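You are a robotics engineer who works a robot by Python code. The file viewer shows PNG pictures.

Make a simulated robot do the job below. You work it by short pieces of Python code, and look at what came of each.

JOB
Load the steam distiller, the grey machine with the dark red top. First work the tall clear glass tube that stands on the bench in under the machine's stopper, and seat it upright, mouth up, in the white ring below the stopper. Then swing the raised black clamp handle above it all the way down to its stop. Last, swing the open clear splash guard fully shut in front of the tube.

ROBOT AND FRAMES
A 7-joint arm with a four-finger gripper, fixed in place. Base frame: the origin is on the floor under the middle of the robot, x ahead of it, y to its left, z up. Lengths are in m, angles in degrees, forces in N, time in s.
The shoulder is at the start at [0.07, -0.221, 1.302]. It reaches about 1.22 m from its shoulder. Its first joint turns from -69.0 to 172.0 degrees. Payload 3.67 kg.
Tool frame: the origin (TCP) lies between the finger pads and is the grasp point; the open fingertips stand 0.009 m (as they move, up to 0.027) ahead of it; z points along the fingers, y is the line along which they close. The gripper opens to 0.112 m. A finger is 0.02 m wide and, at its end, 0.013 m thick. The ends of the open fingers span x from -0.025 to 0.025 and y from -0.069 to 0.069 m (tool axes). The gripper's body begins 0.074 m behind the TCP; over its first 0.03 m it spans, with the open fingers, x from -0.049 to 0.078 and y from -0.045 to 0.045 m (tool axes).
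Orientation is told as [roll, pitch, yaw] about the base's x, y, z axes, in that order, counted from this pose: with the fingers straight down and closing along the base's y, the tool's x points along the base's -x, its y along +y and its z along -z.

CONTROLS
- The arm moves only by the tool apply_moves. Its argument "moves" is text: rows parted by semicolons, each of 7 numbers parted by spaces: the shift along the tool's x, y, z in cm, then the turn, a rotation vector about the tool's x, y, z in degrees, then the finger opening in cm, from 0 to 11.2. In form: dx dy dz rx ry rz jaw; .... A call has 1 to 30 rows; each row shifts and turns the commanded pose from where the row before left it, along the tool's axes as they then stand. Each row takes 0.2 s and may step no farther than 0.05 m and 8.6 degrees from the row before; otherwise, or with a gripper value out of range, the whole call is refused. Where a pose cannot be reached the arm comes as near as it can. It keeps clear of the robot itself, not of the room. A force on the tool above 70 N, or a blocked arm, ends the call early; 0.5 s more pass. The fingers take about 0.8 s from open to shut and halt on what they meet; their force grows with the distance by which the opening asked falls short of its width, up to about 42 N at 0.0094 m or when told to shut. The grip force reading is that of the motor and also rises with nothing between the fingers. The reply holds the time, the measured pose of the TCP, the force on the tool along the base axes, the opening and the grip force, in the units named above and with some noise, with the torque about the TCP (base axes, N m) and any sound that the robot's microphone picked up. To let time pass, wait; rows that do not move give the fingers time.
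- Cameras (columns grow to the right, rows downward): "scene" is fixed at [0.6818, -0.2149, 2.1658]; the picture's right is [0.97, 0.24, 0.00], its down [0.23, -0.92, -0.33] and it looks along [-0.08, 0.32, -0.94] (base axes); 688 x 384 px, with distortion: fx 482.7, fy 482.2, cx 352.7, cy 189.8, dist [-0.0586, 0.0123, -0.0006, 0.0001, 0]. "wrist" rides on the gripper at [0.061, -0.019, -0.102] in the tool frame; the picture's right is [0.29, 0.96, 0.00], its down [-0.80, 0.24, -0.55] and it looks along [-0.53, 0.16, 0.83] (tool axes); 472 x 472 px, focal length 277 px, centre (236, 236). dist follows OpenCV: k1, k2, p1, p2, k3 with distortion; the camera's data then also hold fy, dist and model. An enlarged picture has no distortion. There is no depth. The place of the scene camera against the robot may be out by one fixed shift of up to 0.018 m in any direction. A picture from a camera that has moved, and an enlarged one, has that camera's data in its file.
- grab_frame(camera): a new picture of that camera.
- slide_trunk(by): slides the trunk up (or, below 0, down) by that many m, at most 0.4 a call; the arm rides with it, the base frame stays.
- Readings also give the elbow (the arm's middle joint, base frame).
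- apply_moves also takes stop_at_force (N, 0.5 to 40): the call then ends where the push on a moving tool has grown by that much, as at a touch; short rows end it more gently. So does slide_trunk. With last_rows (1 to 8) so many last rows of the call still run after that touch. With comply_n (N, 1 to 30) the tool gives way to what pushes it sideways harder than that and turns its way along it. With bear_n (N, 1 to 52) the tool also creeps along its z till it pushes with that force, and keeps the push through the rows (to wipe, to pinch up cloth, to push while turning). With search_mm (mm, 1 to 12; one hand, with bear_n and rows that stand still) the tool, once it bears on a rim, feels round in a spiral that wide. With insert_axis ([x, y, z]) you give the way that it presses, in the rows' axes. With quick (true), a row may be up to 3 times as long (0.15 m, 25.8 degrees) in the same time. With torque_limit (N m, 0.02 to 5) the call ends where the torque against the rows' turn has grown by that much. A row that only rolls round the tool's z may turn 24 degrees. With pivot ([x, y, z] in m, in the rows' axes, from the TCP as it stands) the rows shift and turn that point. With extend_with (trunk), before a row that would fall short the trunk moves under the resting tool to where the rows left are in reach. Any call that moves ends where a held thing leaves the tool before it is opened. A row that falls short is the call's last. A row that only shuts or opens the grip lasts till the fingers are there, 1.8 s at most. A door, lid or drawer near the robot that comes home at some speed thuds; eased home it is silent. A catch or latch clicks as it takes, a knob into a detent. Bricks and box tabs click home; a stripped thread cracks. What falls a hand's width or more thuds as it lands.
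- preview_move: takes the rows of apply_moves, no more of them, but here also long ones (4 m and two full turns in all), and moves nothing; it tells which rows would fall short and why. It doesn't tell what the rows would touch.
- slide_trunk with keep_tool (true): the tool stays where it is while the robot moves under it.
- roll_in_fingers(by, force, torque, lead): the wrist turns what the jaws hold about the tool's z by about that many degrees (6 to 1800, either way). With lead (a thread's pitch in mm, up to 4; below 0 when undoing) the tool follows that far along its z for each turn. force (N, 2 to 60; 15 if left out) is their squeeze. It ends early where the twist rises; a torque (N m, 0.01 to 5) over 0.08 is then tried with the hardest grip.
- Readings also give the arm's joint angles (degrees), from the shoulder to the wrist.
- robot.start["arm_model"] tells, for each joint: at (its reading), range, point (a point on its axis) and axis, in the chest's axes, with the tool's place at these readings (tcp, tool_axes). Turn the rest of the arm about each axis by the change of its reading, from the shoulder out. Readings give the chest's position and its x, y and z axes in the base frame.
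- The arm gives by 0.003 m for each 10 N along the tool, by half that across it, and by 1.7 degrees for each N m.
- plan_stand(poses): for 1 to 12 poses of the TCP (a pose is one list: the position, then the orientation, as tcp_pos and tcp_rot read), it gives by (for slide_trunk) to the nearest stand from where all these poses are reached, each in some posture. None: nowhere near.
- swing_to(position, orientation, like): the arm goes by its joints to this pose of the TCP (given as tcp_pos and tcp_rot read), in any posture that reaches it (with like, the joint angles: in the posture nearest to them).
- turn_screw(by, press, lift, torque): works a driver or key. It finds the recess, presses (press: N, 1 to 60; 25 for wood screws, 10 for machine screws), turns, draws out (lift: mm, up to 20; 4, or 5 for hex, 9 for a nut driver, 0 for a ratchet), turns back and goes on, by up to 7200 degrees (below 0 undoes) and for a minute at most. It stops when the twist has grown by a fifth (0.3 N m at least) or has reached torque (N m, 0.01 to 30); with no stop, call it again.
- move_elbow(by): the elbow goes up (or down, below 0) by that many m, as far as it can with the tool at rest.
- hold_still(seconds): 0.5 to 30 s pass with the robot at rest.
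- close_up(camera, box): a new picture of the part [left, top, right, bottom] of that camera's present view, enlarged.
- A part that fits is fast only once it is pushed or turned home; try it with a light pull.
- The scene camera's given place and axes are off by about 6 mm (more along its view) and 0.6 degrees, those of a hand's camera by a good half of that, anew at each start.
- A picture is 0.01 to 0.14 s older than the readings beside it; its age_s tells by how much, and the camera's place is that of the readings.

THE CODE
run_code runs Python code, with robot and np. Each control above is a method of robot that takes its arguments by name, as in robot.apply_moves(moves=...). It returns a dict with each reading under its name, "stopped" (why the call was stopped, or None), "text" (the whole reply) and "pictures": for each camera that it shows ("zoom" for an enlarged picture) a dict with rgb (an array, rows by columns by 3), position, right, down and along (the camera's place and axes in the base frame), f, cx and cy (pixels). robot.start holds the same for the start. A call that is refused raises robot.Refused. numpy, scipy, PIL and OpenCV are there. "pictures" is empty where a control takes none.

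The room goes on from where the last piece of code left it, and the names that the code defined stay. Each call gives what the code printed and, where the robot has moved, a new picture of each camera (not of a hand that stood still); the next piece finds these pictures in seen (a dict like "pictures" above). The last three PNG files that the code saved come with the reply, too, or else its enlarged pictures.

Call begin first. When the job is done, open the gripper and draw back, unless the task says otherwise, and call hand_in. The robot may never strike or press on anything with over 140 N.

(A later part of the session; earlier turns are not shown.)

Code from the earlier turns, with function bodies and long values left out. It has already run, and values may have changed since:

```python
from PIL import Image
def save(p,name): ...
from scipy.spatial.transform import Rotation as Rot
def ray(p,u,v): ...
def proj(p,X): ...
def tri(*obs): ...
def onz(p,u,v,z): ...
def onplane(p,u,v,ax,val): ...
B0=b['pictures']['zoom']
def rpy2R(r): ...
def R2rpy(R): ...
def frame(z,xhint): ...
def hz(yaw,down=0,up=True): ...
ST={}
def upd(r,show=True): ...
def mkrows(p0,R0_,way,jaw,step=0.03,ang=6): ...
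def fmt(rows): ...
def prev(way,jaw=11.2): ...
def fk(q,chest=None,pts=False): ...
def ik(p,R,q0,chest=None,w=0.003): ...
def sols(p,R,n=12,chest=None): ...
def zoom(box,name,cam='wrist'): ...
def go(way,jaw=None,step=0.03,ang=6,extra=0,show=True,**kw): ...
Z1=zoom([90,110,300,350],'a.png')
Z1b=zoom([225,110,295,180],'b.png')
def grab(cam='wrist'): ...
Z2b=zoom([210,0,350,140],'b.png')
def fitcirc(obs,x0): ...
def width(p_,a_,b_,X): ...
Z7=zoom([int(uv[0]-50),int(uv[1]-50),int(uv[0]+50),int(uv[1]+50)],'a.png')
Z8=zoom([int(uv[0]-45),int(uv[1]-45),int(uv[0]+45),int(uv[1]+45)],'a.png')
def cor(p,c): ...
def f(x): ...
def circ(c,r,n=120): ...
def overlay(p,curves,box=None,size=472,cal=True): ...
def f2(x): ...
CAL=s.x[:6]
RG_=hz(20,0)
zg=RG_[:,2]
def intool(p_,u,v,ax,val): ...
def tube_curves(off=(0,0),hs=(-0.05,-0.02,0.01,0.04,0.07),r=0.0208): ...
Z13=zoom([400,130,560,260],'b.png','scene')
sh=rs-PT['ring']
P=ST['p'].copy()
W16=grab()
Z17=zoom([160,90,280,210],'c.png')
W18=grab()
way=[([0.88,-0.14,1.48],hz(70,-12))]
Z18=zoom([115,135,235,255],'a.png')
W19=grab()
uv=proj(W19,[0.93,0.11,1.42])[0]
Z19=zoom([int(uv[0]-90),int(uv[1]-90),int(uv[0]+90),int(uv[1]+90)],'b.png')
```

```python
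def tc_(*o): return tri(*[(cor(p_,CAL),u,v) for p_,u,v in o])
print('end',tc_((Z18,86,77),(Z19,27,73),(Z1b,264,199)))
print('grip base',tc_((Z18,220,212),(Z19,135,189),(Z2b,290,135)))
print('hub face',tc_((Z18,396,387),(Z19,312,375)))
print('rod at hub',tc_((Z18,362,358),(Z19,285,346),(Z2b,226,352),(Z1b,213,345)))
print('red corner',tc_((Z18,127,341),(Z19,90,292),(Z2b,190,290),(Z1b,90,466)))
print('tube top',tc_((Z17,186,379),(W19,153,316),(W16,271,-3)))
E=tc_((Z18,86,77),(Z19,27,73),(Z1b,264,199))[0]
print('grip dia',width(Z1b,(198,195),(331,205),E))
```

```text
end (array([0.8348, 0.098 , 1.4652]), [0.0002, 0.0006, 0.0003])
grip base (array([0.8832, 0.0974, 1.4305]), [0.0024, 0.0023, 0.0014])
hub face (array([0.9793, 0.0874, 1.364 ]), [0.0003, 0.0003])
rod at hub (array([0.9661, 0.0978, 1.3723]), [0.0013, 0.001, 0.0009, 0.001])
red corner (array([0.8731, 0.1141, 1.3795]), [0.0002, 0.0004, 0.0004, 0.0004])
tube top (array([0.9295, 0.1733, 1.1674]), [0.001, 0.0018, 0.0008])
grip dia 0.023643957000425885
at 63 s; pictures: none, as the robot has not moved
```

```python
for uv in ((90,292),(122,130),(138,97),(195,55),(270,33)): print(onplane(cor(Z19,CAL),*uv,1,0.114))
HUB=np.array([0.9793,0.088,1.364])
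def hpose(th,back=0,rc=0.155,phi=15):
    t,f_=np.radians([th,phi]);u=np.array([-np.cos(t),0,np.sin(t)]);Y=np.array([0,1.,0])
    R=frame(np.cos(f_)*Y-np.sin(f_)*u,u)
    return (HUB+rc*u-back*R[:,2],R)
way=[hpose(35,0.10),hpose(35)]+[hpose(t) for t in range(20,-90,-15)]
prev(way,5)
q=np.array(ST['r']['joint angles'])
for p_,R_ in way:
    q,e=ik(p_,R_,q,w=0.001);print(p_,q.round(0),round(e,3),fk(q,pts=True)[2][3].round(2))
```

```text
[0.8727 0.114  1.3796]
[0.8739 0.114  1.4524]
[0.8779 0.114  1.4672]
[0.8976 0.114  1.49  ]
[0.9271 0.114  1.508 ]
every row is in reach
[ 0.8311 -0.0086  1.4677] [117.  43.  73.  93.   1. -32.  50.] 0.0 [ 0.43 -0.55  1.48]
[0.8523 0.088  1.4529] [116.  34.  72.  89.   6. -26.  46.] 0.0 [ 0.48 -0.48  1.49]
[0.8336 0.088  1.417 ] [112.  36.  73.  95.  15. -20.  20.] 0.0 [ 0.48 -0.5   1.46]
[0.8249 0.088  1.3775] [109.  38.  73.  99.  32. -18. -15.] 0.0 [ 0.48 -0.51  1.43]
[0.8267 0.088  1.3371] [103.  38.  75.  99.  43. -20. -44.] 0.0 [ 0.49 -0.51  1.39]
[0.8388 0.088  1.2985] [ 97.  37.  76.  96.  45. -24. -65.] 0.0 [ 0.5  -0.51  1.35]
[0.8606 0.088  1.2644] [ 92.  35.  78.  90.  43. -31. -80.] 0.0 [ 0.52 -0.49  1.32]
[0.8904 0.088  1.237 ] [ 89.  32.  79.  82.  37. -39. -91.] 0.0 [ 0.53 -0.47  1.29]
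[0.9263 0.088  1.2183] [  86.   27.   81.   72.   32.  -48. -101.] 0.0 [ 0.55 -0.43  1.26]
[0.9658 0.088  1.2096] [  84.   22.   82.   58.   27.  -58. -110.] 0.0 [ 0.56 -0.38  1.25]
at 63 s; pictures: scene, wrist
```

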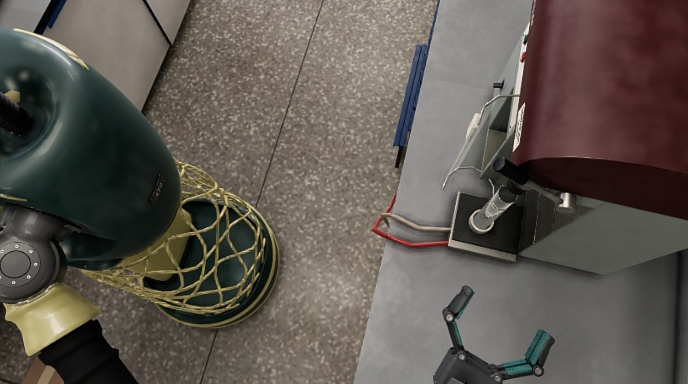

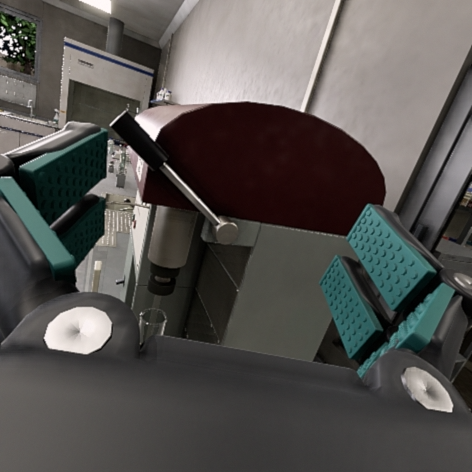

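```python
r=go([hpose(35,0.12),hpose(35,0.06)],jaw=5.0,step=0.02,ang=5,extra=3)
W20=grab()
def hcurves(th):
    t=np.radians(th);u=np.array([-np.cos(t),0,np.sin(t)]);n=np.array([np.sin(t),0,np.cos(t)]);a=np.linspace(0,2*np.pi,24)
    return [np.array([0.9793,0.098,1.364])+rr*u+0.012*(np.outer(np.cos(a),n)+np.outer(np.sin(a),[0,1,0])) for rr in (0.1764,0.117)]
Image.fromarray(overlay(W20,hcurves(35),size=944)).save('a.png')
```

```text
t 67.8 p [0.8413 0.0307 1.4623] z [ 0.2078  0.9668 -0.1486] x [-0.7908  0.2554  0.5563] F [0.2, 0.4, -0.2] T [-0.01, -0.04, 0.02] w 0.0502 g 0.1 
  J [87.0, 37.4, 116.0, 91.6, -52.7, -40.7, 88.5] elb [0.5029, -0.5118, 1.3021] stop None
at 68 s; pictures: scene, wrist, a.png
```

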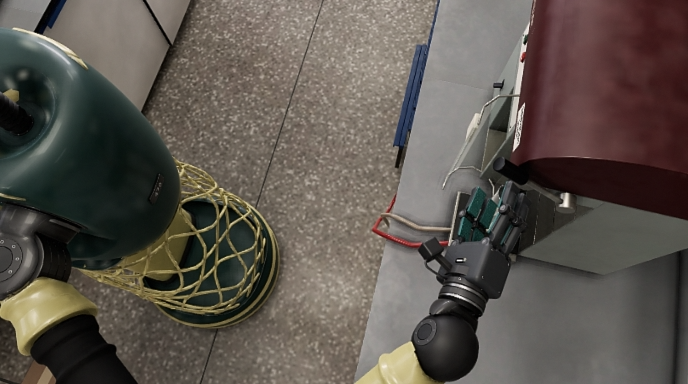

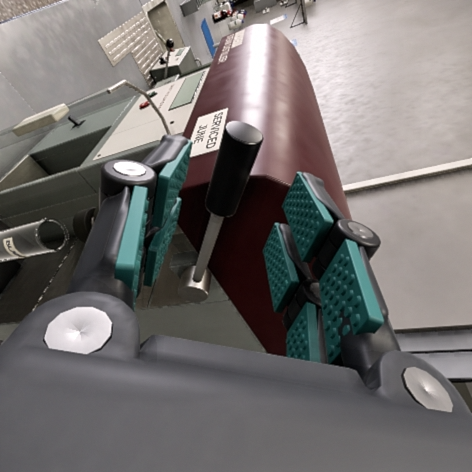

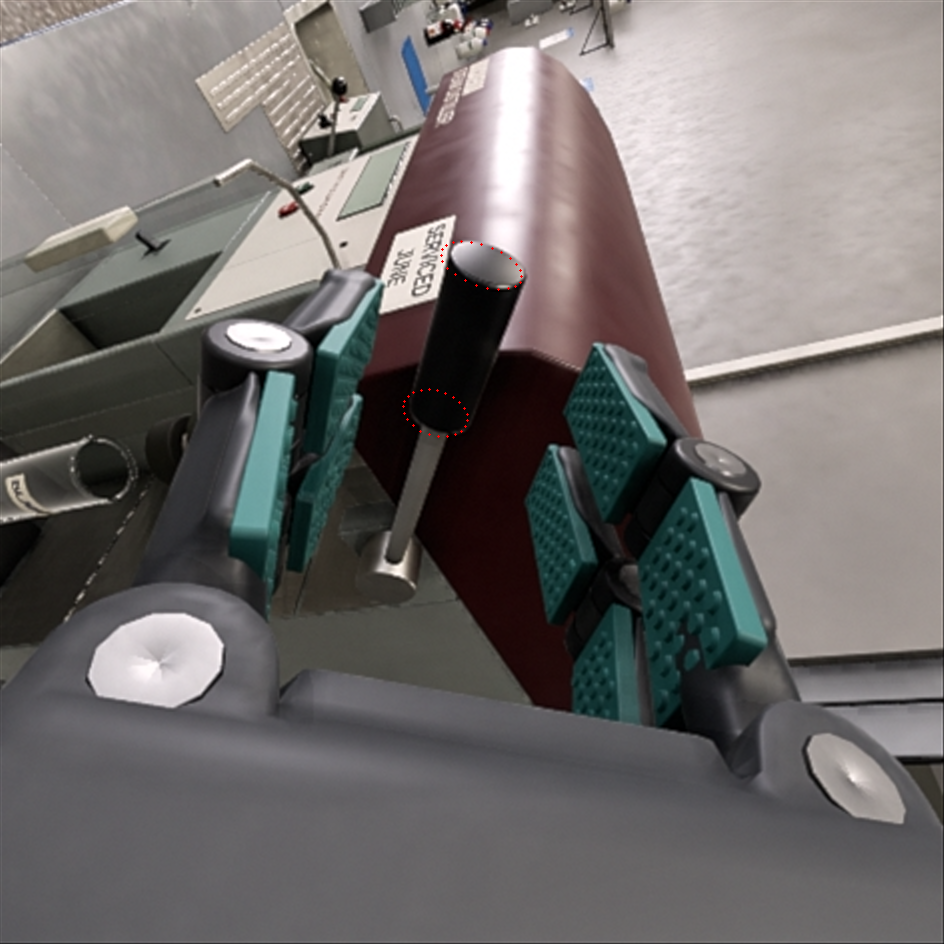

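```python
r=go([hpose(35,0.0)],jaw=5.0,step=0.005,stop_at_force=4)
if not r['stopped']:
    r=go([hpose(35,0.0)],jaw=2.7,extra=3)
Z21=zoom([440,120,600,260],'a.png','scene')
```

```text
t 70.7 p [0.8542 0.0895 1.4532] z [ 0.2078  0.9668 -0.1486] x [-0.7908  0.2554  0.5563] F [0.2, 0.0, -0.2] T [0.02, -0.02, -0.03] w 0.0502 g 0.0 
  J [89.9, 32.3, 112.6, 88.2, -53.5, -38.0, 89.7] elb [0.5277, -0.4702, 1.3047] stop None
t 71.8 p [0.8525 0.0893 1.4531] z [ 0.2078  0.9668 -0.1486] x [-0.7908  0.2554  0.5563] F [0.6, -0.1, -0.9] T [-0.01, -0.02, -0.02] w 0.0272 g 0.0 
  J [89.9, 32.4, 112.5, 88.3, -53.5, -37.9, 89.7] elb [0.5277, -0.4702, 1.3047] stop None
at 72 s; pictures: scene, wrist, a.png
```

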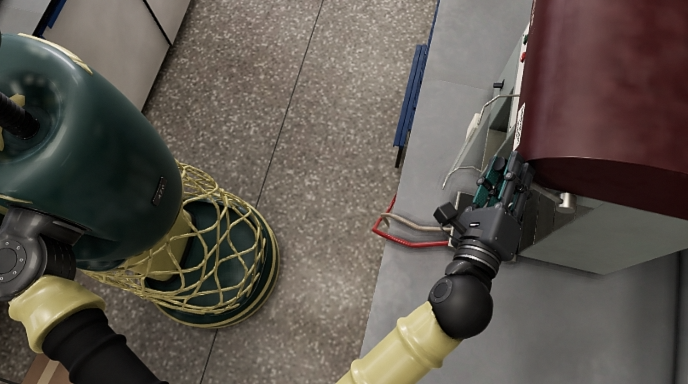

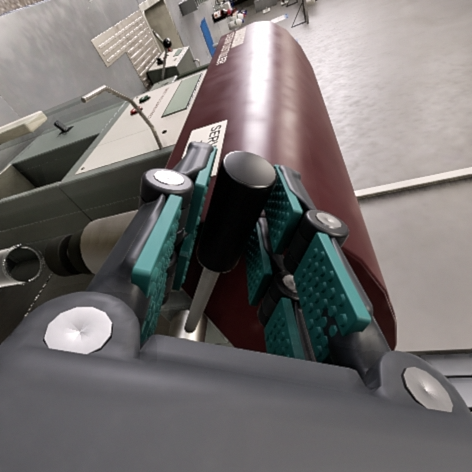

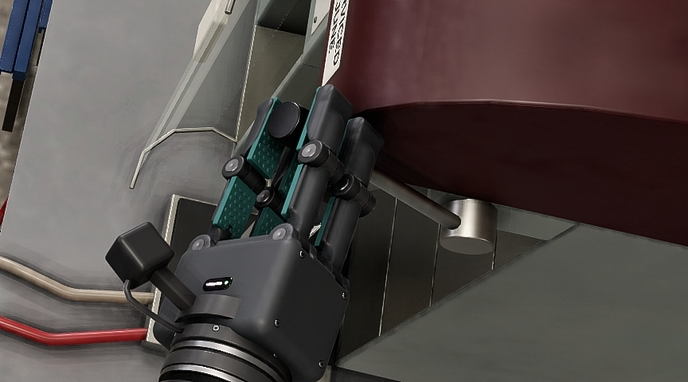

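```python
def hstate():
    d=ST['p']-HUB;th=np.degrees(np.arctan2(d[2],-d[0]));t=np.radians(th)
    u=np.array([-np.cos(t),0,np.sin(t)]);n=np.array([np.sin(t),0,np.cos(t)]);F=np.array(ST['r']['ft_force'])
    print('  th %.1f r %.4f y %.4f Ft %.1f Fr %.1f Fy %.1f'%(th,np.hypot(d[0],d[2]),ST['p'][1],F@n,F@u,F[1]),ST['r']['ft_torque'],ST['r']['width'],[l for l in ST['r']['text'].split('\n') if 'sound' in l or 'heard' in l or 'click' in l]);return th
def swing(t0,t1,f=15):
    ts=np.arange(t0,t1-0.01,-2.0)[1:]
    r=go([hpose(t) for t in ts],step=0.02,ang=5,stop_at_force=f,show=False);hstate();return r
for t0 in (35,25,15):
    r=swing(t0,t0-10)
    if r['stopped']: break
```

```text
th 25.7 r 0.1550 y 0.0884 Ft 0.2 Fr 0.9 Fy -0.8 [0.0, -0.01, 0.02] 0.0272 []
  th 15.3 r 0.1545 y 0.0881 Ft -0.3 Fr 0.7 Fy -0.1 [0.01, 0.02, -0.01] 0.0272 []
  th 5.4 r 0.1535 y 0.0873 Ft -0.9 Fr 0.0 Fy -1.0 [0.0, -0.01, 0.0] 0.0272 []
at 77 s; pictures: scene, wrist
```

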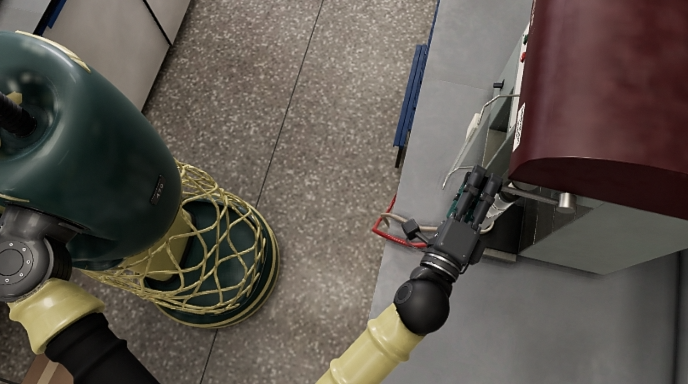

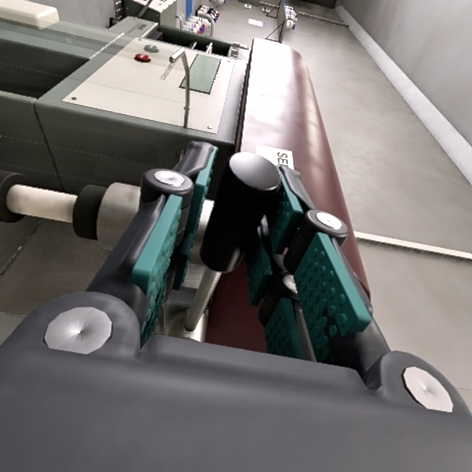

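```python
Z22=zoom([440,160,530,250],'a.png','scene')
for t0 in (5,-5,-15):
    r=swing(t0,t0-10,8)
    if r['stopped']: break
Z23=zoom([440,160,530,250],'b.png','scene')
```

```text
t: 78.1
tcp_pos: [0.8265, 0.0873, 1.3633]
tcp_rot: [90.8, -2.0, -15.1]
ft_force: [0.8, -0.1, 3.3]
ft_torque: [0.04, 0.12, -0.02]
width: 0.0277
finger_force: 2.0
joint angles: [72.9, 34.2, 120.9, 98.7, -62.7, -27.1, 52.3]
elbow: [0.5053, -0.4873, 1.1854]
joints allow a turn about the tool's z of: [220.0, -230.0]
trunk travel left (down, up): [-0.747, 0.093]
chest position: [0.0002, -0.0002, 1.2985]
chest axes: [[1.0, -0.0001, 0.0], [0.0001, 1.0, 0.0004], [0.0, -0.0004, 1.0]]
stopped in row 5: the force on the tool changed by as much as was asked; the commanded pose now lies on the row's line, as far along as the tool got
  th -0.3 r 0.1528 y 0.0873 Ft 3.3 Fr -0.8 Fy -0.1 [0.04, 0.12, -0.02] 0.0277 []
at 78 s; pictures: scene, wrist, a.png, b.png
```

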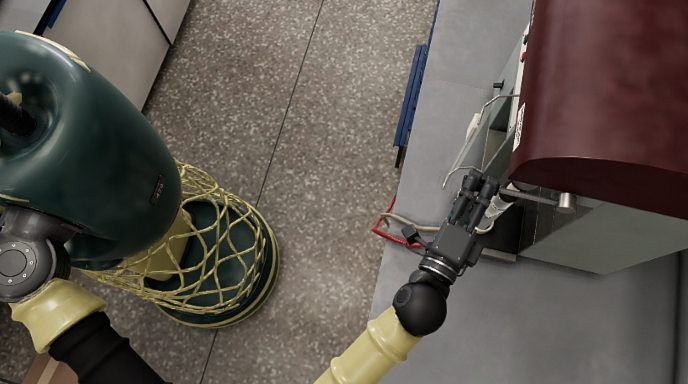

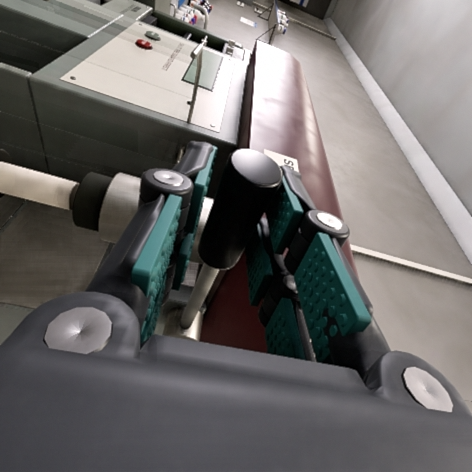

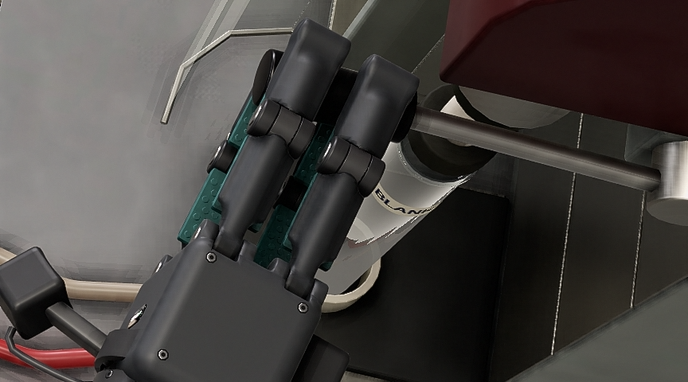

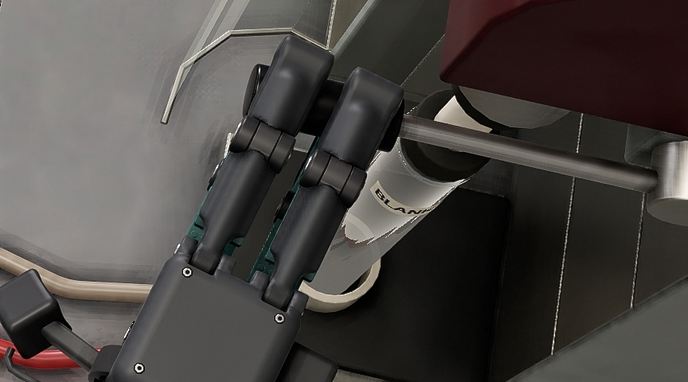

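```python
ims=[]
def snap():
    z=robot.close_up(camera='scene',box=[470,160,590,230])['pictures']['zoom'];return z
r=upd(robot.hold_still(seconds=0.6),False);hstate()
Zs=[snap()]
for t in (-1.5,-2.5,-3.5):
    r=go([hpose(t)],step=0.001,ang=5,stop_at_force=12,show=False);st=r['stopped']
    r=upd(robot.hold_still(seconds=0.6),False);hstate();Zs.append(snap())
    if st or r['ft_force'][2]>14: break
Image.fromarray(np.vstack([z['rgb'] for z in Zs])).save('a.png')
```

```text
th -0.1 r 0.1530 y 0.0872 Ft 3.2 Fr -0.5 Fy -1.0 [0.07, 0.08, -0.05] 0.0277 []
  th -0.8 r 0.1534 y 0.0872 Ft 10.9 Fr -3.7 Fy -0.6 [0.14, 0.31, -0.06] 0.029 []
ERR [ 0.0014 -0.0008  0.0044] t: 81.3
tcp_pos: [0.8258, 0.0872, 1.3616]
tcp_rot: [91.3, -1.8, -15.0]
ft_force: [8.1, 1.7, 17.4]
ft_torque: [0.22, 0.47, -0.14]
width: 0.0292
finger_force: 8.1
joint angles: [72.6, 34.3, 120.9, 98.9, -62.2, -26.6, 51.9]
elbow: [0.5036, -0.4888, 1.1842]
joints allow a turn about the tool's z of: [220.0, -230.0]
trunk travel left (down, up): [-0.747, 0.093]
chest position: [0.0002, -0.0002, 1.2987]
chest axes: [[1.0, 0.0001, -0.0001], [-0.0001, 1.0, 0.0004], [0.0001, -0.0004, 1.0]]
  th -0.9 r 0.1535 y 0.0873 Ft 17.1 Fr -7.7 Fy 1.3 [0.2, 0.5, -0.09] 0.0292 []
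at 82 s; pictures: scene, wrist, a.png
```

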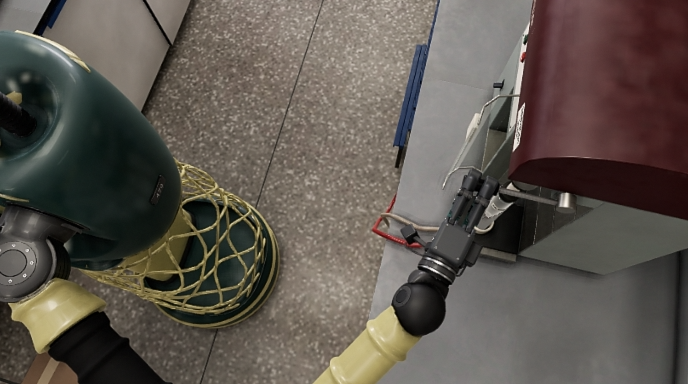

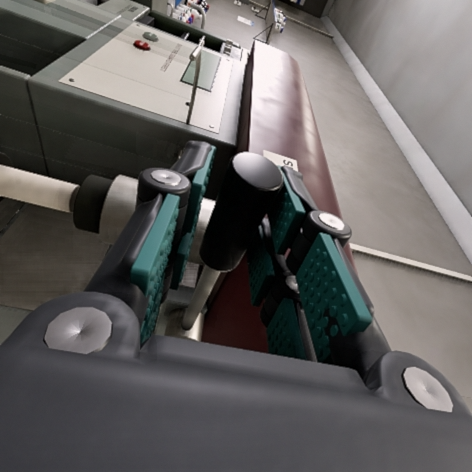

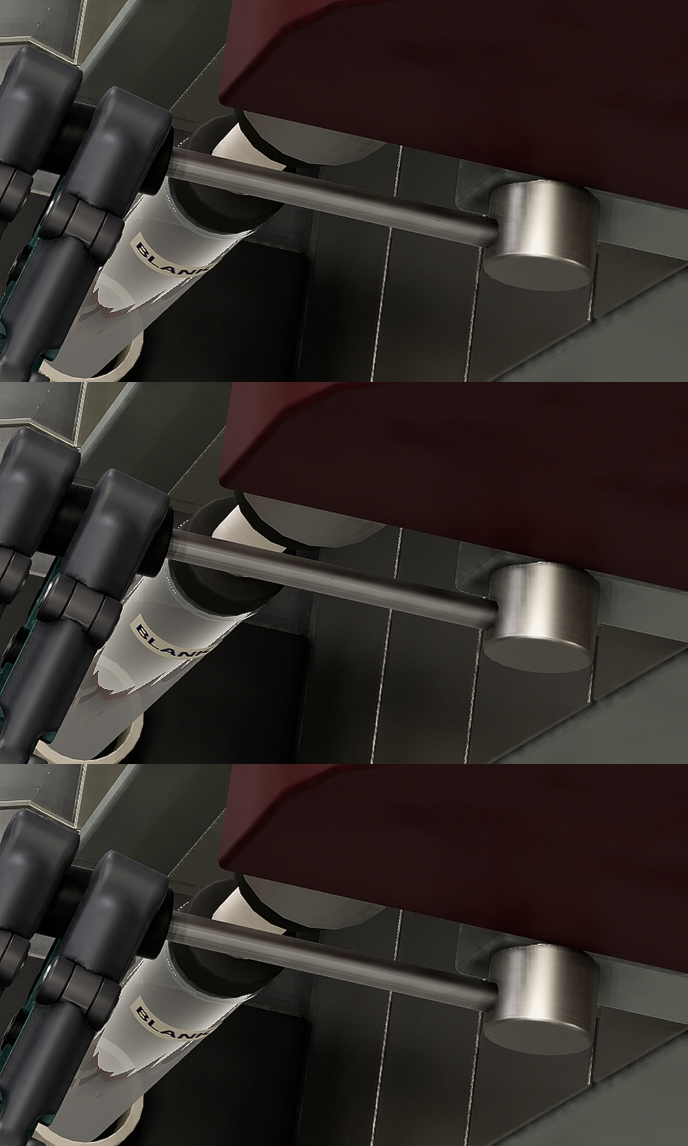

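```python
r=go([hpose(-0.3)],step=0.001,jaw=5.0,extra=3)
r=go([hpose(-0.3,0.10)],step=0.01,jaw=5.0,extra=1)
way=[([0.76,-0.02,1.28],hz(50,-10)),([0.77,0.06,1.18],hz(35,-12))]
prev(way,5)
r=go(way,step=0.02,ang=5,extra=2,jaw=11.2)
W24=grab()
uv=proj(W24,[0.93,0.173,1.175])[0];print(uv)
Z24=zoom([int(uv[0]-50),int(uv[1]-50),int(uv[0]+50),int(uv[1]+50)],'b.png')
Z24s=snap();save(Z24s,'a.png')
```

```text
t 83.8 p [0.8233 0.088  1.3625] z [ 0.2538  0.9673 -0.0017] x [-0.9672  0.2538 -0.007 ] F [0.8, 0.3, 0.4] T [0.02, 0.01, 0.0] w 0.0506 g 0.1 
  J [74.0, 34.6, 119.4, 98.9, -62.1, -27.0, 54.1] elb [0.5025, -0.4937, 1.1936] stop None
t 86.4 p [ 0.797  -0.0079  1.3613] z [ 0.2538  0.9673 -0.0017] x [-0.9672  0.2538 -0.007 ] F [0.3, 0.3, 0.4] T [0.01, -0.01, -0.02] w 0.0506 g 0.0 
  J [68.3, 43.0, 126.9, 104.1, -57.2, -32.2, 50.2] elb [0.449, -0.5543, 1.1702] stop None
every row is in reach
t 92.2 p [0.7697 0.0593 1.1795] z [0.7986 0.5661 0.2044] x [-0.1699 -0.1138  0.9789] F [-0.1, 0.4, 0.7] T [0.0, -0.01, -0.01] w 0.1121 g 0.1 
  J [61.2, 39.3, 103.3, 119.5, -33.2, 41.0, 94.4] elb [0.4466, -0.5211, 1.1008] stop None
[222.3797 168.3663]
at 92 s; pictures: scene, wrist, b.png, a.png
```

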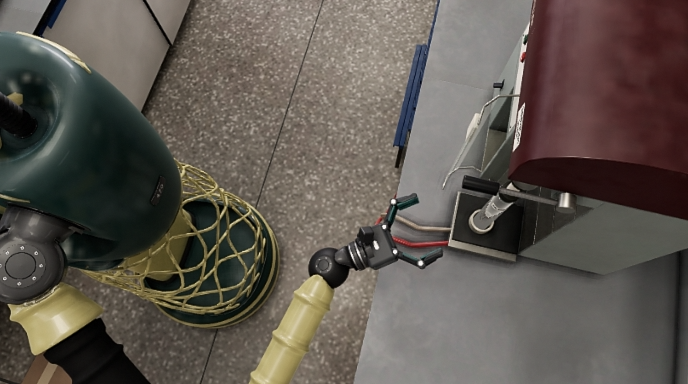

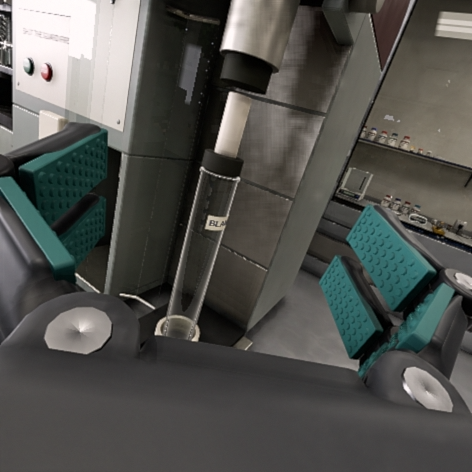

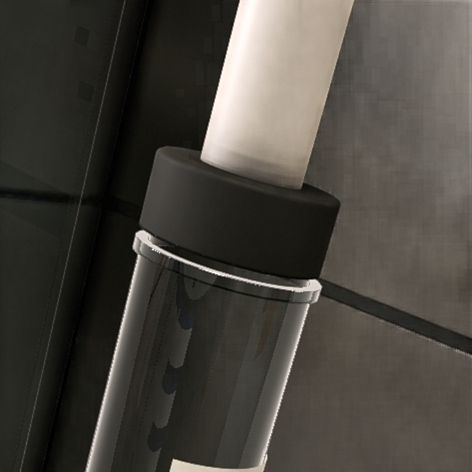

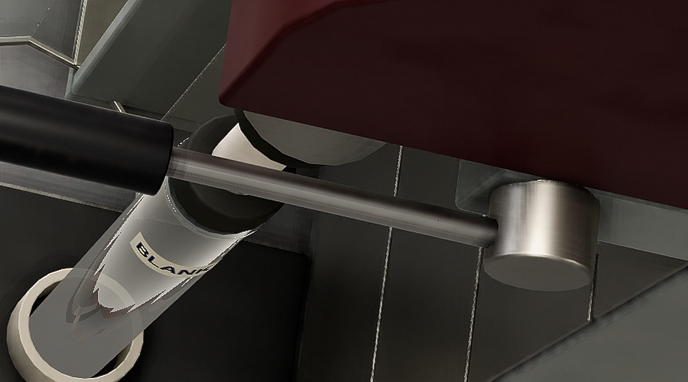

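```python
Image.fromarray(np.hstack([overlay(Z1,[],[50,60,210,220],700),overlay(B0,[],[160,30,320,190],700)])).save('a.png')
Image.fromarray(np.hstack([overlay(B0,[],[150,240,310,400],700),overlay(Z13,[],[215,75,405,265],700,False)])).save('b.png')
for uv in ((126,183),(78,162),(65,135),(75,108),(100,97),(130,90),(165,94),(196,104)): print(onz(cor(Z1,CAL),*uv,1.315))
print()
for uv in ((234,172),(247,134),(278,111),(320,108),(346,123),(368,144),(381,164),(380,205)): print(onz(Z13,*uv,0.926)-sh)
```

```text
[0.8175 0.2404 1.315 ]
[0.8208 0.2808 1.315 ]
[0.8454 0.3058 1.315 ]
[0.8833 0.3192 1.315 ]
[0.9112 0.3119 1.315 ]
[0.9384 0.2974 1.315 ]
[0.9529 0.2697 1.315 ]
[0.9556 0.2397 1.315 ]

[0.816  0.2463 0.926 ]
[0.8209 0.2868 0.926 ]
[0.8453 0.3171 0.926 ]
[0.8836 0.3298 0.926 ]
[0.91   0.3206 0.926 ]
[0.9335 0.3046 0.926 ]
[0.9484 0.2877 0.926 ]
[0.9536 0.2473 0.926 ]
at 92 s; pictures: a.png, b.png
```

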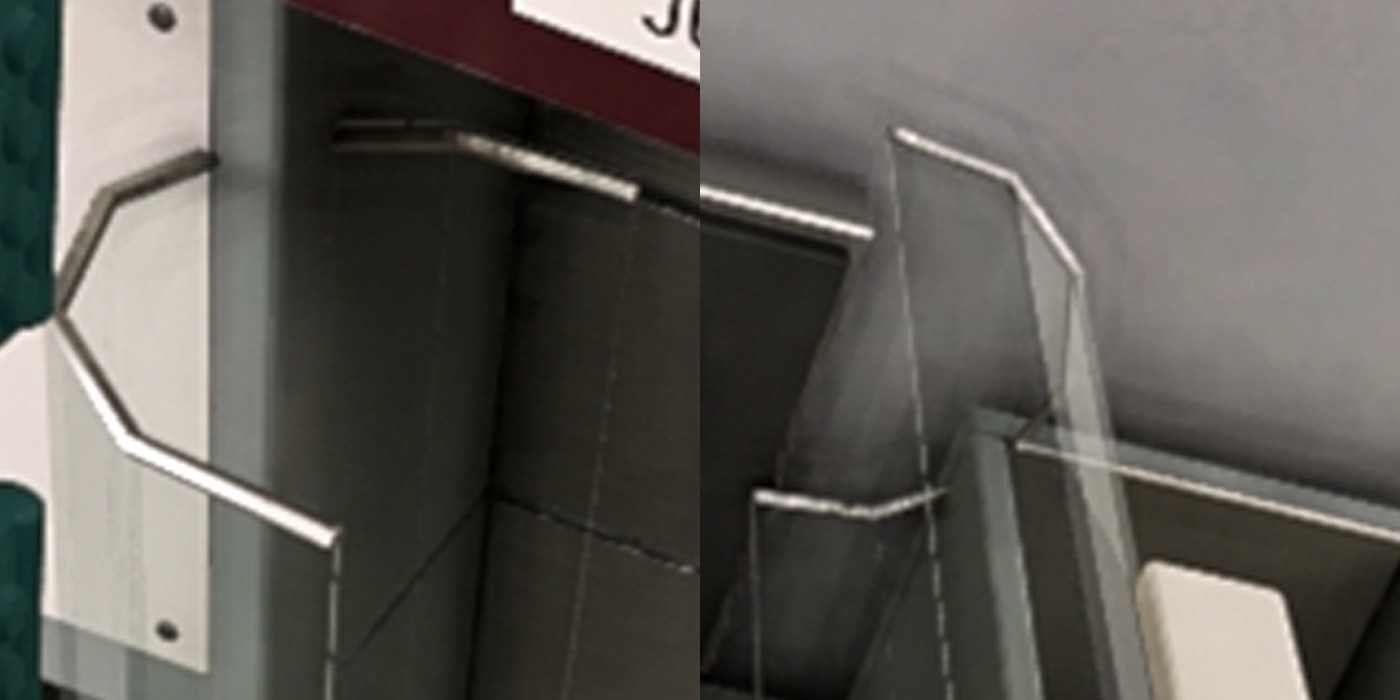

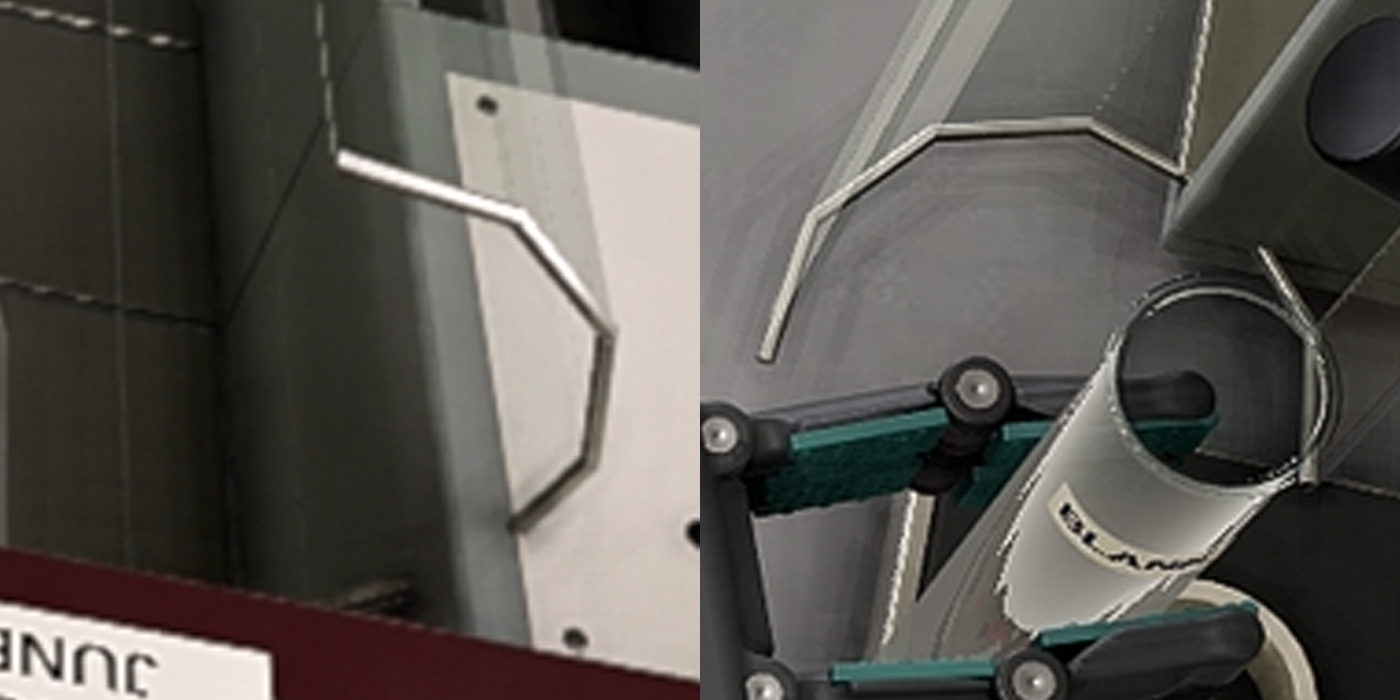

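```python
way=[([0.70,0.12,1.20],hz(15,0)),([0.70,0.30,1.22],hz(-5,0)),([0.73,0.37,1.22],hz(-15,0))]
prev(way+[([0.85,0.335,1.2],hz(-20,0)),([0.82,0.22,1.2],hz(-10,0)),([0.86,0.145,1.2],hz(10,0))])
r=go(way,step=0.025,ang=5,extra=2)
W25=grab();Image.fromarray(overlay(W25,[],size=944)).save('a.png')
```

```text
every row is in reach
t 96.6 p [0.7285 0.3707 1.2179] z [ 0.9677 -0.2521  0.0055] x [-0.0042  0.0056  1.    ] F [0.5, 0.0, -0.4] T [-0.01, -0.02, 0.01] w 0.1121 g 0.1 
  J [68.6, -15.7, 99.6, 84.5, -27.5, 110.0, 76.2] elb [0.5287, -0.0472, 1.1229] stop None
at 97 s; pictures: scene, wrist, a.png
```

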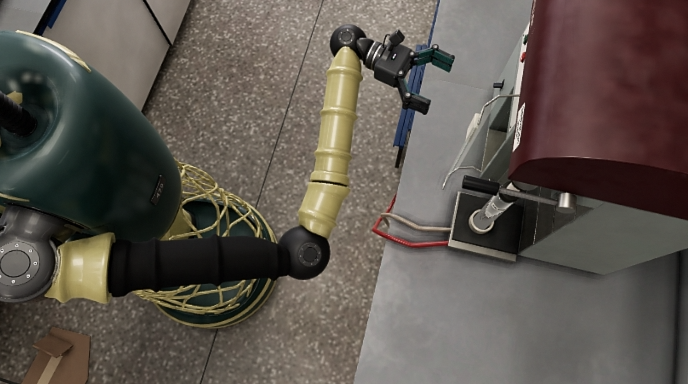

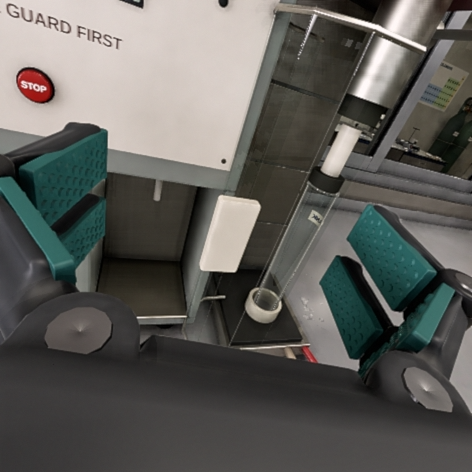

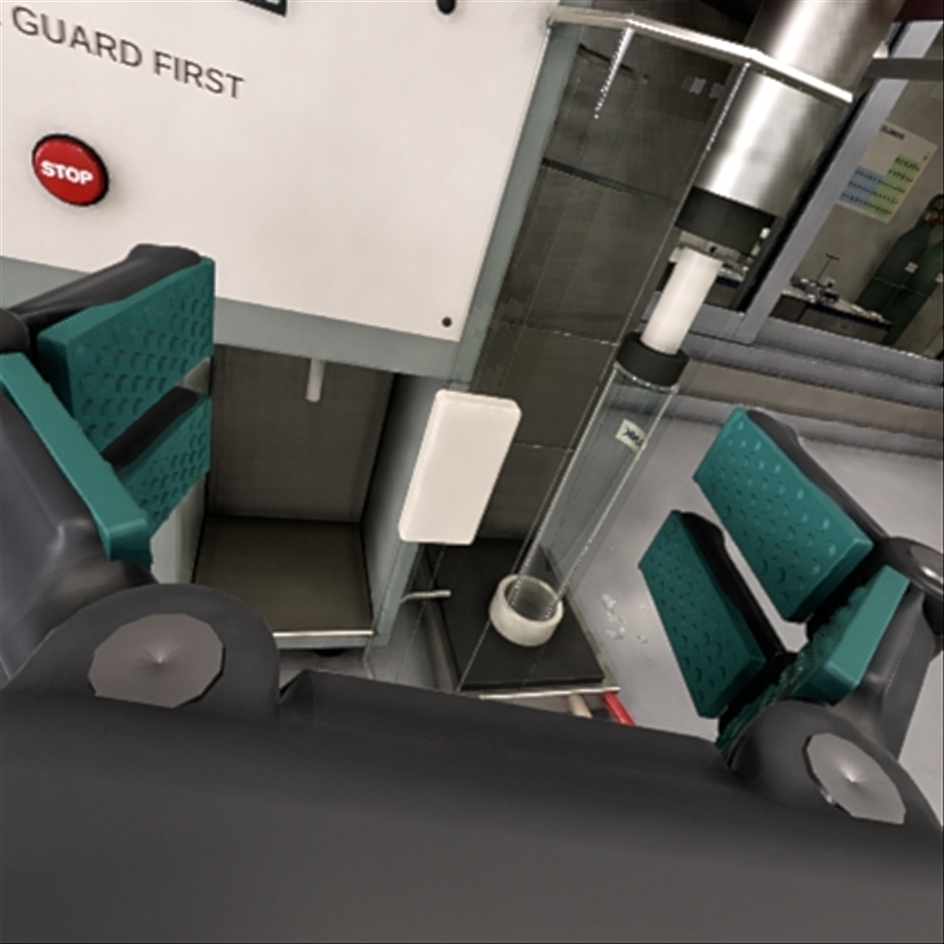

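```python
Z25=zoom([180,180,280,280],'a.png')
r=go([([0.73,0.27,1.15],hz(10,0))],step=0.025,ang=5,extra=2)
W26=grab()
uv=proj(W26,[0.85,0.33,1.12])[0];print(uv)
Z26=zoom([int(uv[0]-75),int(uv[1]-75),int(uv[0]+75),int(uv[1]+75)],'b.png')
```

```text
t 98.3 p [0.7294 0.2704 1.1476] z [0.9842 0.1771 0.0056] x [-0.0062  0.0031  1.    ] F [-0.3, 0.7, 1.3] T [-0.02, 0.0, 0.04] w 0.1121 g 0.1 
  J [64.9, 6.4, 95.6, 107.6, -23.2, 87.7, 80.1] elb [0.5413, -0.2441, 1.0817] stop None
[184.6711 163.7941]
at 98 s; pictures: scene, wrist, a.png, b.png
```

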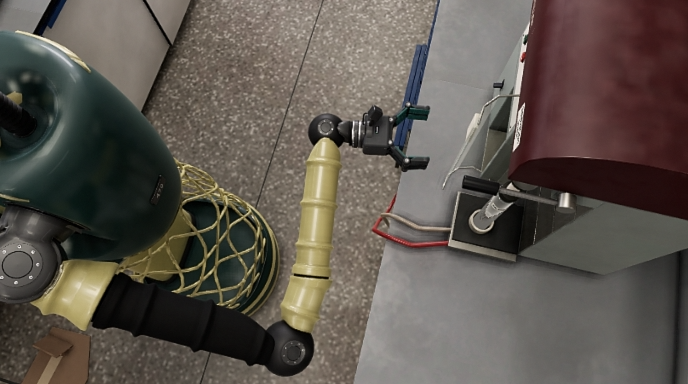

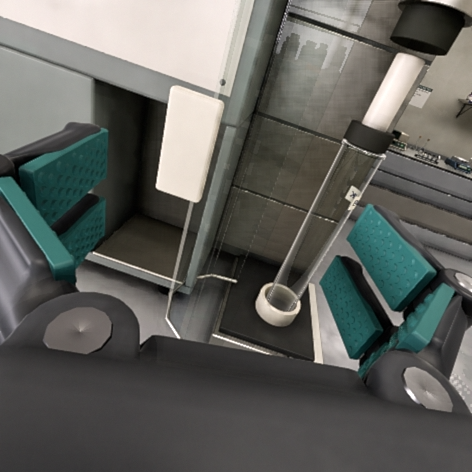

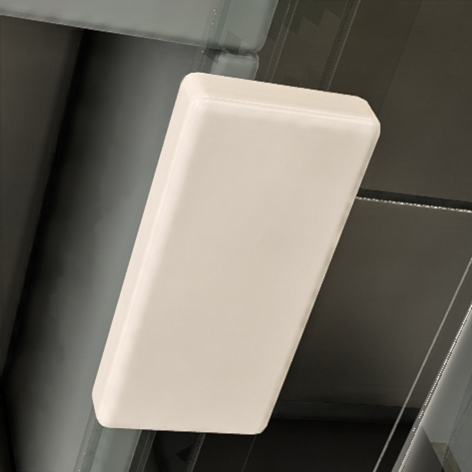

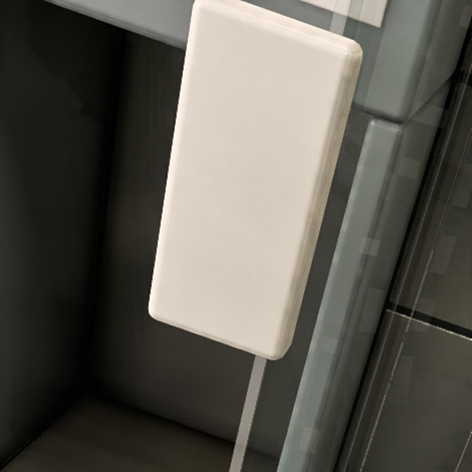

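```python
print('tab TL',tc_((Z25,197,101),(Z26,195,3)))
print('tab TR',tc_((Z25,379,127),(Z26,354,48)))
print('tab BR',tc_((Z25,261,433),(Z26,277,360)))
print('tab BL',tc_((Z25,104,428),(Z26,150,317)))
print('screw',tc_((W25,223,161),(W26,222.5,82.5),(Z1,90,204)))
print('stop btn',onplane(cor(W25,CAL),34,86,0,0.90))
for uv in ((425,48),(374,28),(315,10),(277,8)): print(onz(cor(W25,CAL),*uv,1.315))
print('hinge bottom',tc_((W26,237,281),(W25,225,297),(Z7,68,102),(Z8,20,121)))
```

```text
tab TL (array([0.8294, 0.3404, 1.1763]), [0.0018, 0.0018])
tab TR (array([0.8289, 0.3051, 1.1777]), [0.0008, 0.0008])
tab BR (array([0.8285, 0.3049, 1.101 ]), [0.0013, 0.0013])
tab BL (array([0.8278, 0.3395, 1.1009]), [0.0013, 0.0013])
screw (array([0.9118, 0.3229, 1.1825]), [0.0012, 0.0017, 0.0007])
stop btn [0.9    0.4846 1.2149]
[0.8084 0.2483 1.315 ]
[0.8194 0.2817 1.315 ]
[0.8436 0.3119 1.315 ]
[0.8913 0.32   1.315 ]
hinge bottom (array([0.9518, 0.2391, 0.9291]), [0.0013, 0.001, 0.0004, 0.0008])
at 98 s; pictures: none, as the robot has not moved
```

```python
HG=np.array([0.9555,0.2405,1.235])
def Rz(a): return Rot.from_euler('z',a,degrees=True).as_matrix()
def gpose(al,off=0.0):
    psi=np.interp(al,[0,90],[-12,8]);R=hz(psi,0)
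    C=HG+Rz(al)@np.array([0.867-HG[0],0.316-HG[1],0]);n=Rz(al)@np.array([-0.22,0.975,0])
    tip=C+n*(0.013*abs(n@R[:,1])+off)
    return (tip-0.027*R[:,2],R)
p0,Rr=gpose(0,0.018)
way=[([0.73,0.33,1.22],hz(-5,0)),(p0-0.09*Rr[:,2],Rr)]
prev(way+[(p0,Rr)]+[gpose(a) for a in range(0,101,20)],0)
r=go(way,jaw=0.0,step=0.02,ang=5,extra=2)
r=go([(p0,Rr)],step=0.005,stop_at_force=4)
Z27=zoom([420,60,560,200],'a.png','scene')
```

```text
every row is in reach
t 100.8 p [0.7448 0.3699 1.232 ] z [ 0.9789 -0.2045  0.0004] x [0.0003 0.0035 1.    ] F [0.0, -0.7, 0.3] T [-0.04, 0.01, 0.04] w 0.0 g 33.1 
  J [70.0, -14.5, 100.6, 85.1, -25.2, 106.6, 76.0] elb [0.5367, -0.0537, 1.1364] stop None
ERR [-0.0012  0.0005 -0.003 ] t: 100.8
tcp_pos: [0.7448, 0.3699, 1.232]
tcp_rot: [97.4, 89.8, -94.4]
ft_force: [0.0, -0.7, 0.3]
mean force: [0.03, -0.11, -0.03]
ft_torque: [-0.04, 0.01, 0.04]
width: 0.0
finger_force: 33.1
joint angles: [70.0, -14.5, 100.6, 85.1, -25.2, 106.6, 76.0]
elbow: [0.5367, -0.0537, 1.1364]
joints allow a turn about the tool's z of: [90.0, -290.0]
trunk travel left (down, up): [-0.747, 0.093]
chest position: [0.0008, 0.0005, 1.2988]
chest axes: [[1.0, 0.0001, -0.0003], [-0.0001, 1.0, 0.0002], [0.0003, -0.0002, 1.0]]
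t 104.7 p [0.8336 0.3507 1.2332] z [ 0.9789 -0.2045  0.0004] x [0.0004 0.0035 1.    ] F [0.1, -1.1, 0.0] T [0.02, -0.01, 0.04] w 0.0 g 32.5 
  J [71.9, -12.6, 102.5, 77.3, -22.9, 97.4, 78.2] elb [0.5472, -0.0741, 1.1518] stop None
at 105 s; pictures: scene, wrist, a.png
```

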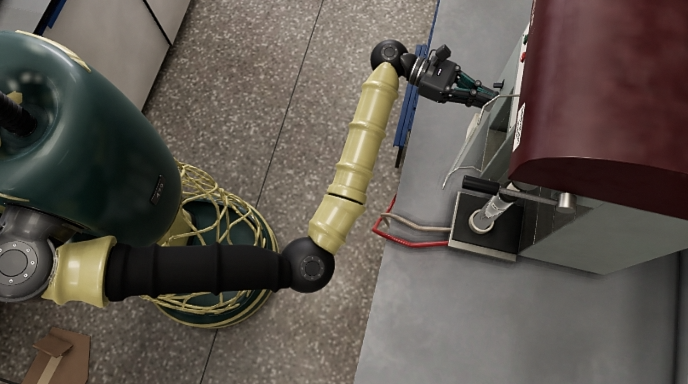

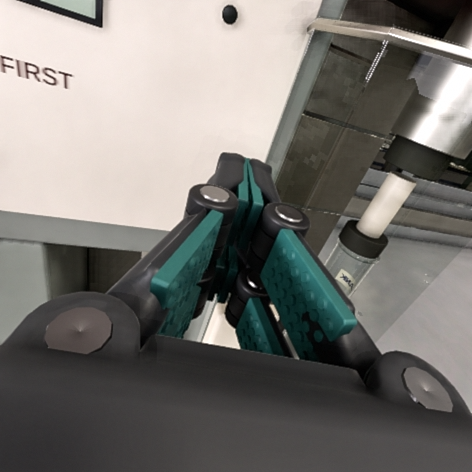

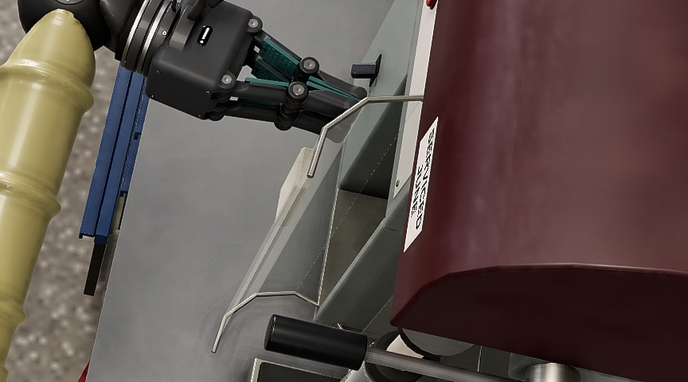

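```python
r=go([gpose(a) for a in np.arange(0,31,2.5)],step=0.006,stop_at_force=7)
Z28=zoom([420,90,560,260],'a.png','scene')
```

```text
t 108.6 p [0.8067 0.2717 1.2325] z [ 0.9956 -0.0941  0.0017] x [-0.0017  0.0006  1.    ] F [0.0, -0.7, -0.1] T [-0.01, 0.01, 0.05] w 0.0 g 32.7 
  J [69.9, -0.9, 102.9, 94.9, -21.1, 96.1, 75.8] elb [0.5603, -0.177, 1.1274] stop None
ERR [-0.0016  0.0012 -0.0025] t: 108.6
tcp_pos: [0.8067, 0.2717, 1.2325]
tcp_rot: [167.0, 89.9, -18.4]
ft_force: [0.0, -0.7, -0.1]
ft_torque: [-0.01, 0.01, 0.05]
width: 0.0
finger_force: 32.7
joint angles: [69.9, -0.9, 102.9, 94.9, -21.1, 96.1, 75.8]
elbow: [0.5603, -0.177, 1.1274]
joints allow a turn about the tool's z of: [120.0, -250.0]
trunk travel left (down, up): [-0.747, 0.093]
chest position: [0.0008, 0.0003, 1.2984]
chest axes: [[1.0, 0.0001, -0.0002], [-0.0001, 1.0, 0.0003], [0.0002, -0.0003, 1.0]]
at 109 s; pictures: scene, wrist, a.png
```

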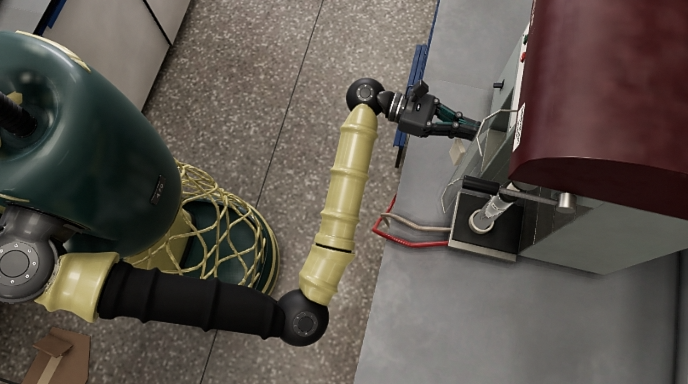

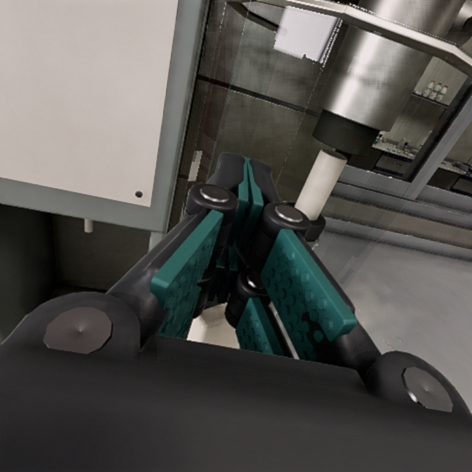

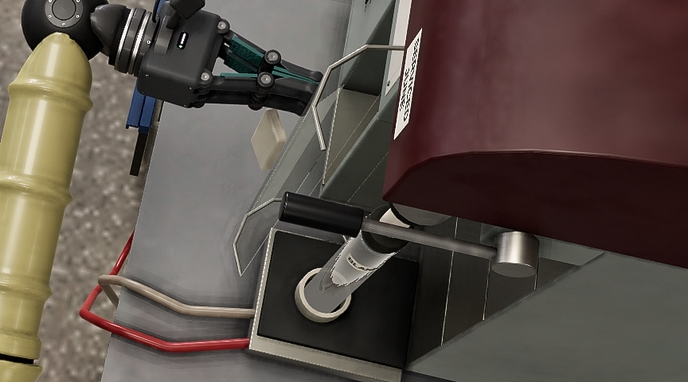

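```python
def gang(P): 
    d=P[:2]-HG[:2];return np.degrees(np.arctan2(-d[1],-d[0])),np.linalg.norm(d)
shb=np.array([-0.002,0.0255,0])
P=onz(Z28,240,275,0.926)-shb;print(P,gang(P))
r=go([gpose(a) for a in np.arange(32.5,76,2.5)],step=0.006,stop_at_force=6)
Z29=zoom([420,120,560,270],'a.png','scene')
```

```text
[0.8332 0.1736 0.926 ] (np.float64(28.67275372069509), np.float64(0.13942293211709442))
t 113.3 p [0.831  0.1726 1.2336] z [0.996  0.0889 0.0052] x [-0.0051 -0.0012  1.    ] F [-0.4, -0.5, 0.8] T [0.0, -0.01, -0.01] w 0.0 g 32.6 
  J [68.6, 13.8, 105.4, 106.0, -16.1, 82.3, 75.2] elb [0.5485, -0.3119, 1.1229] stop None
at 113 s; pictures: scene, wrist, a.png
```

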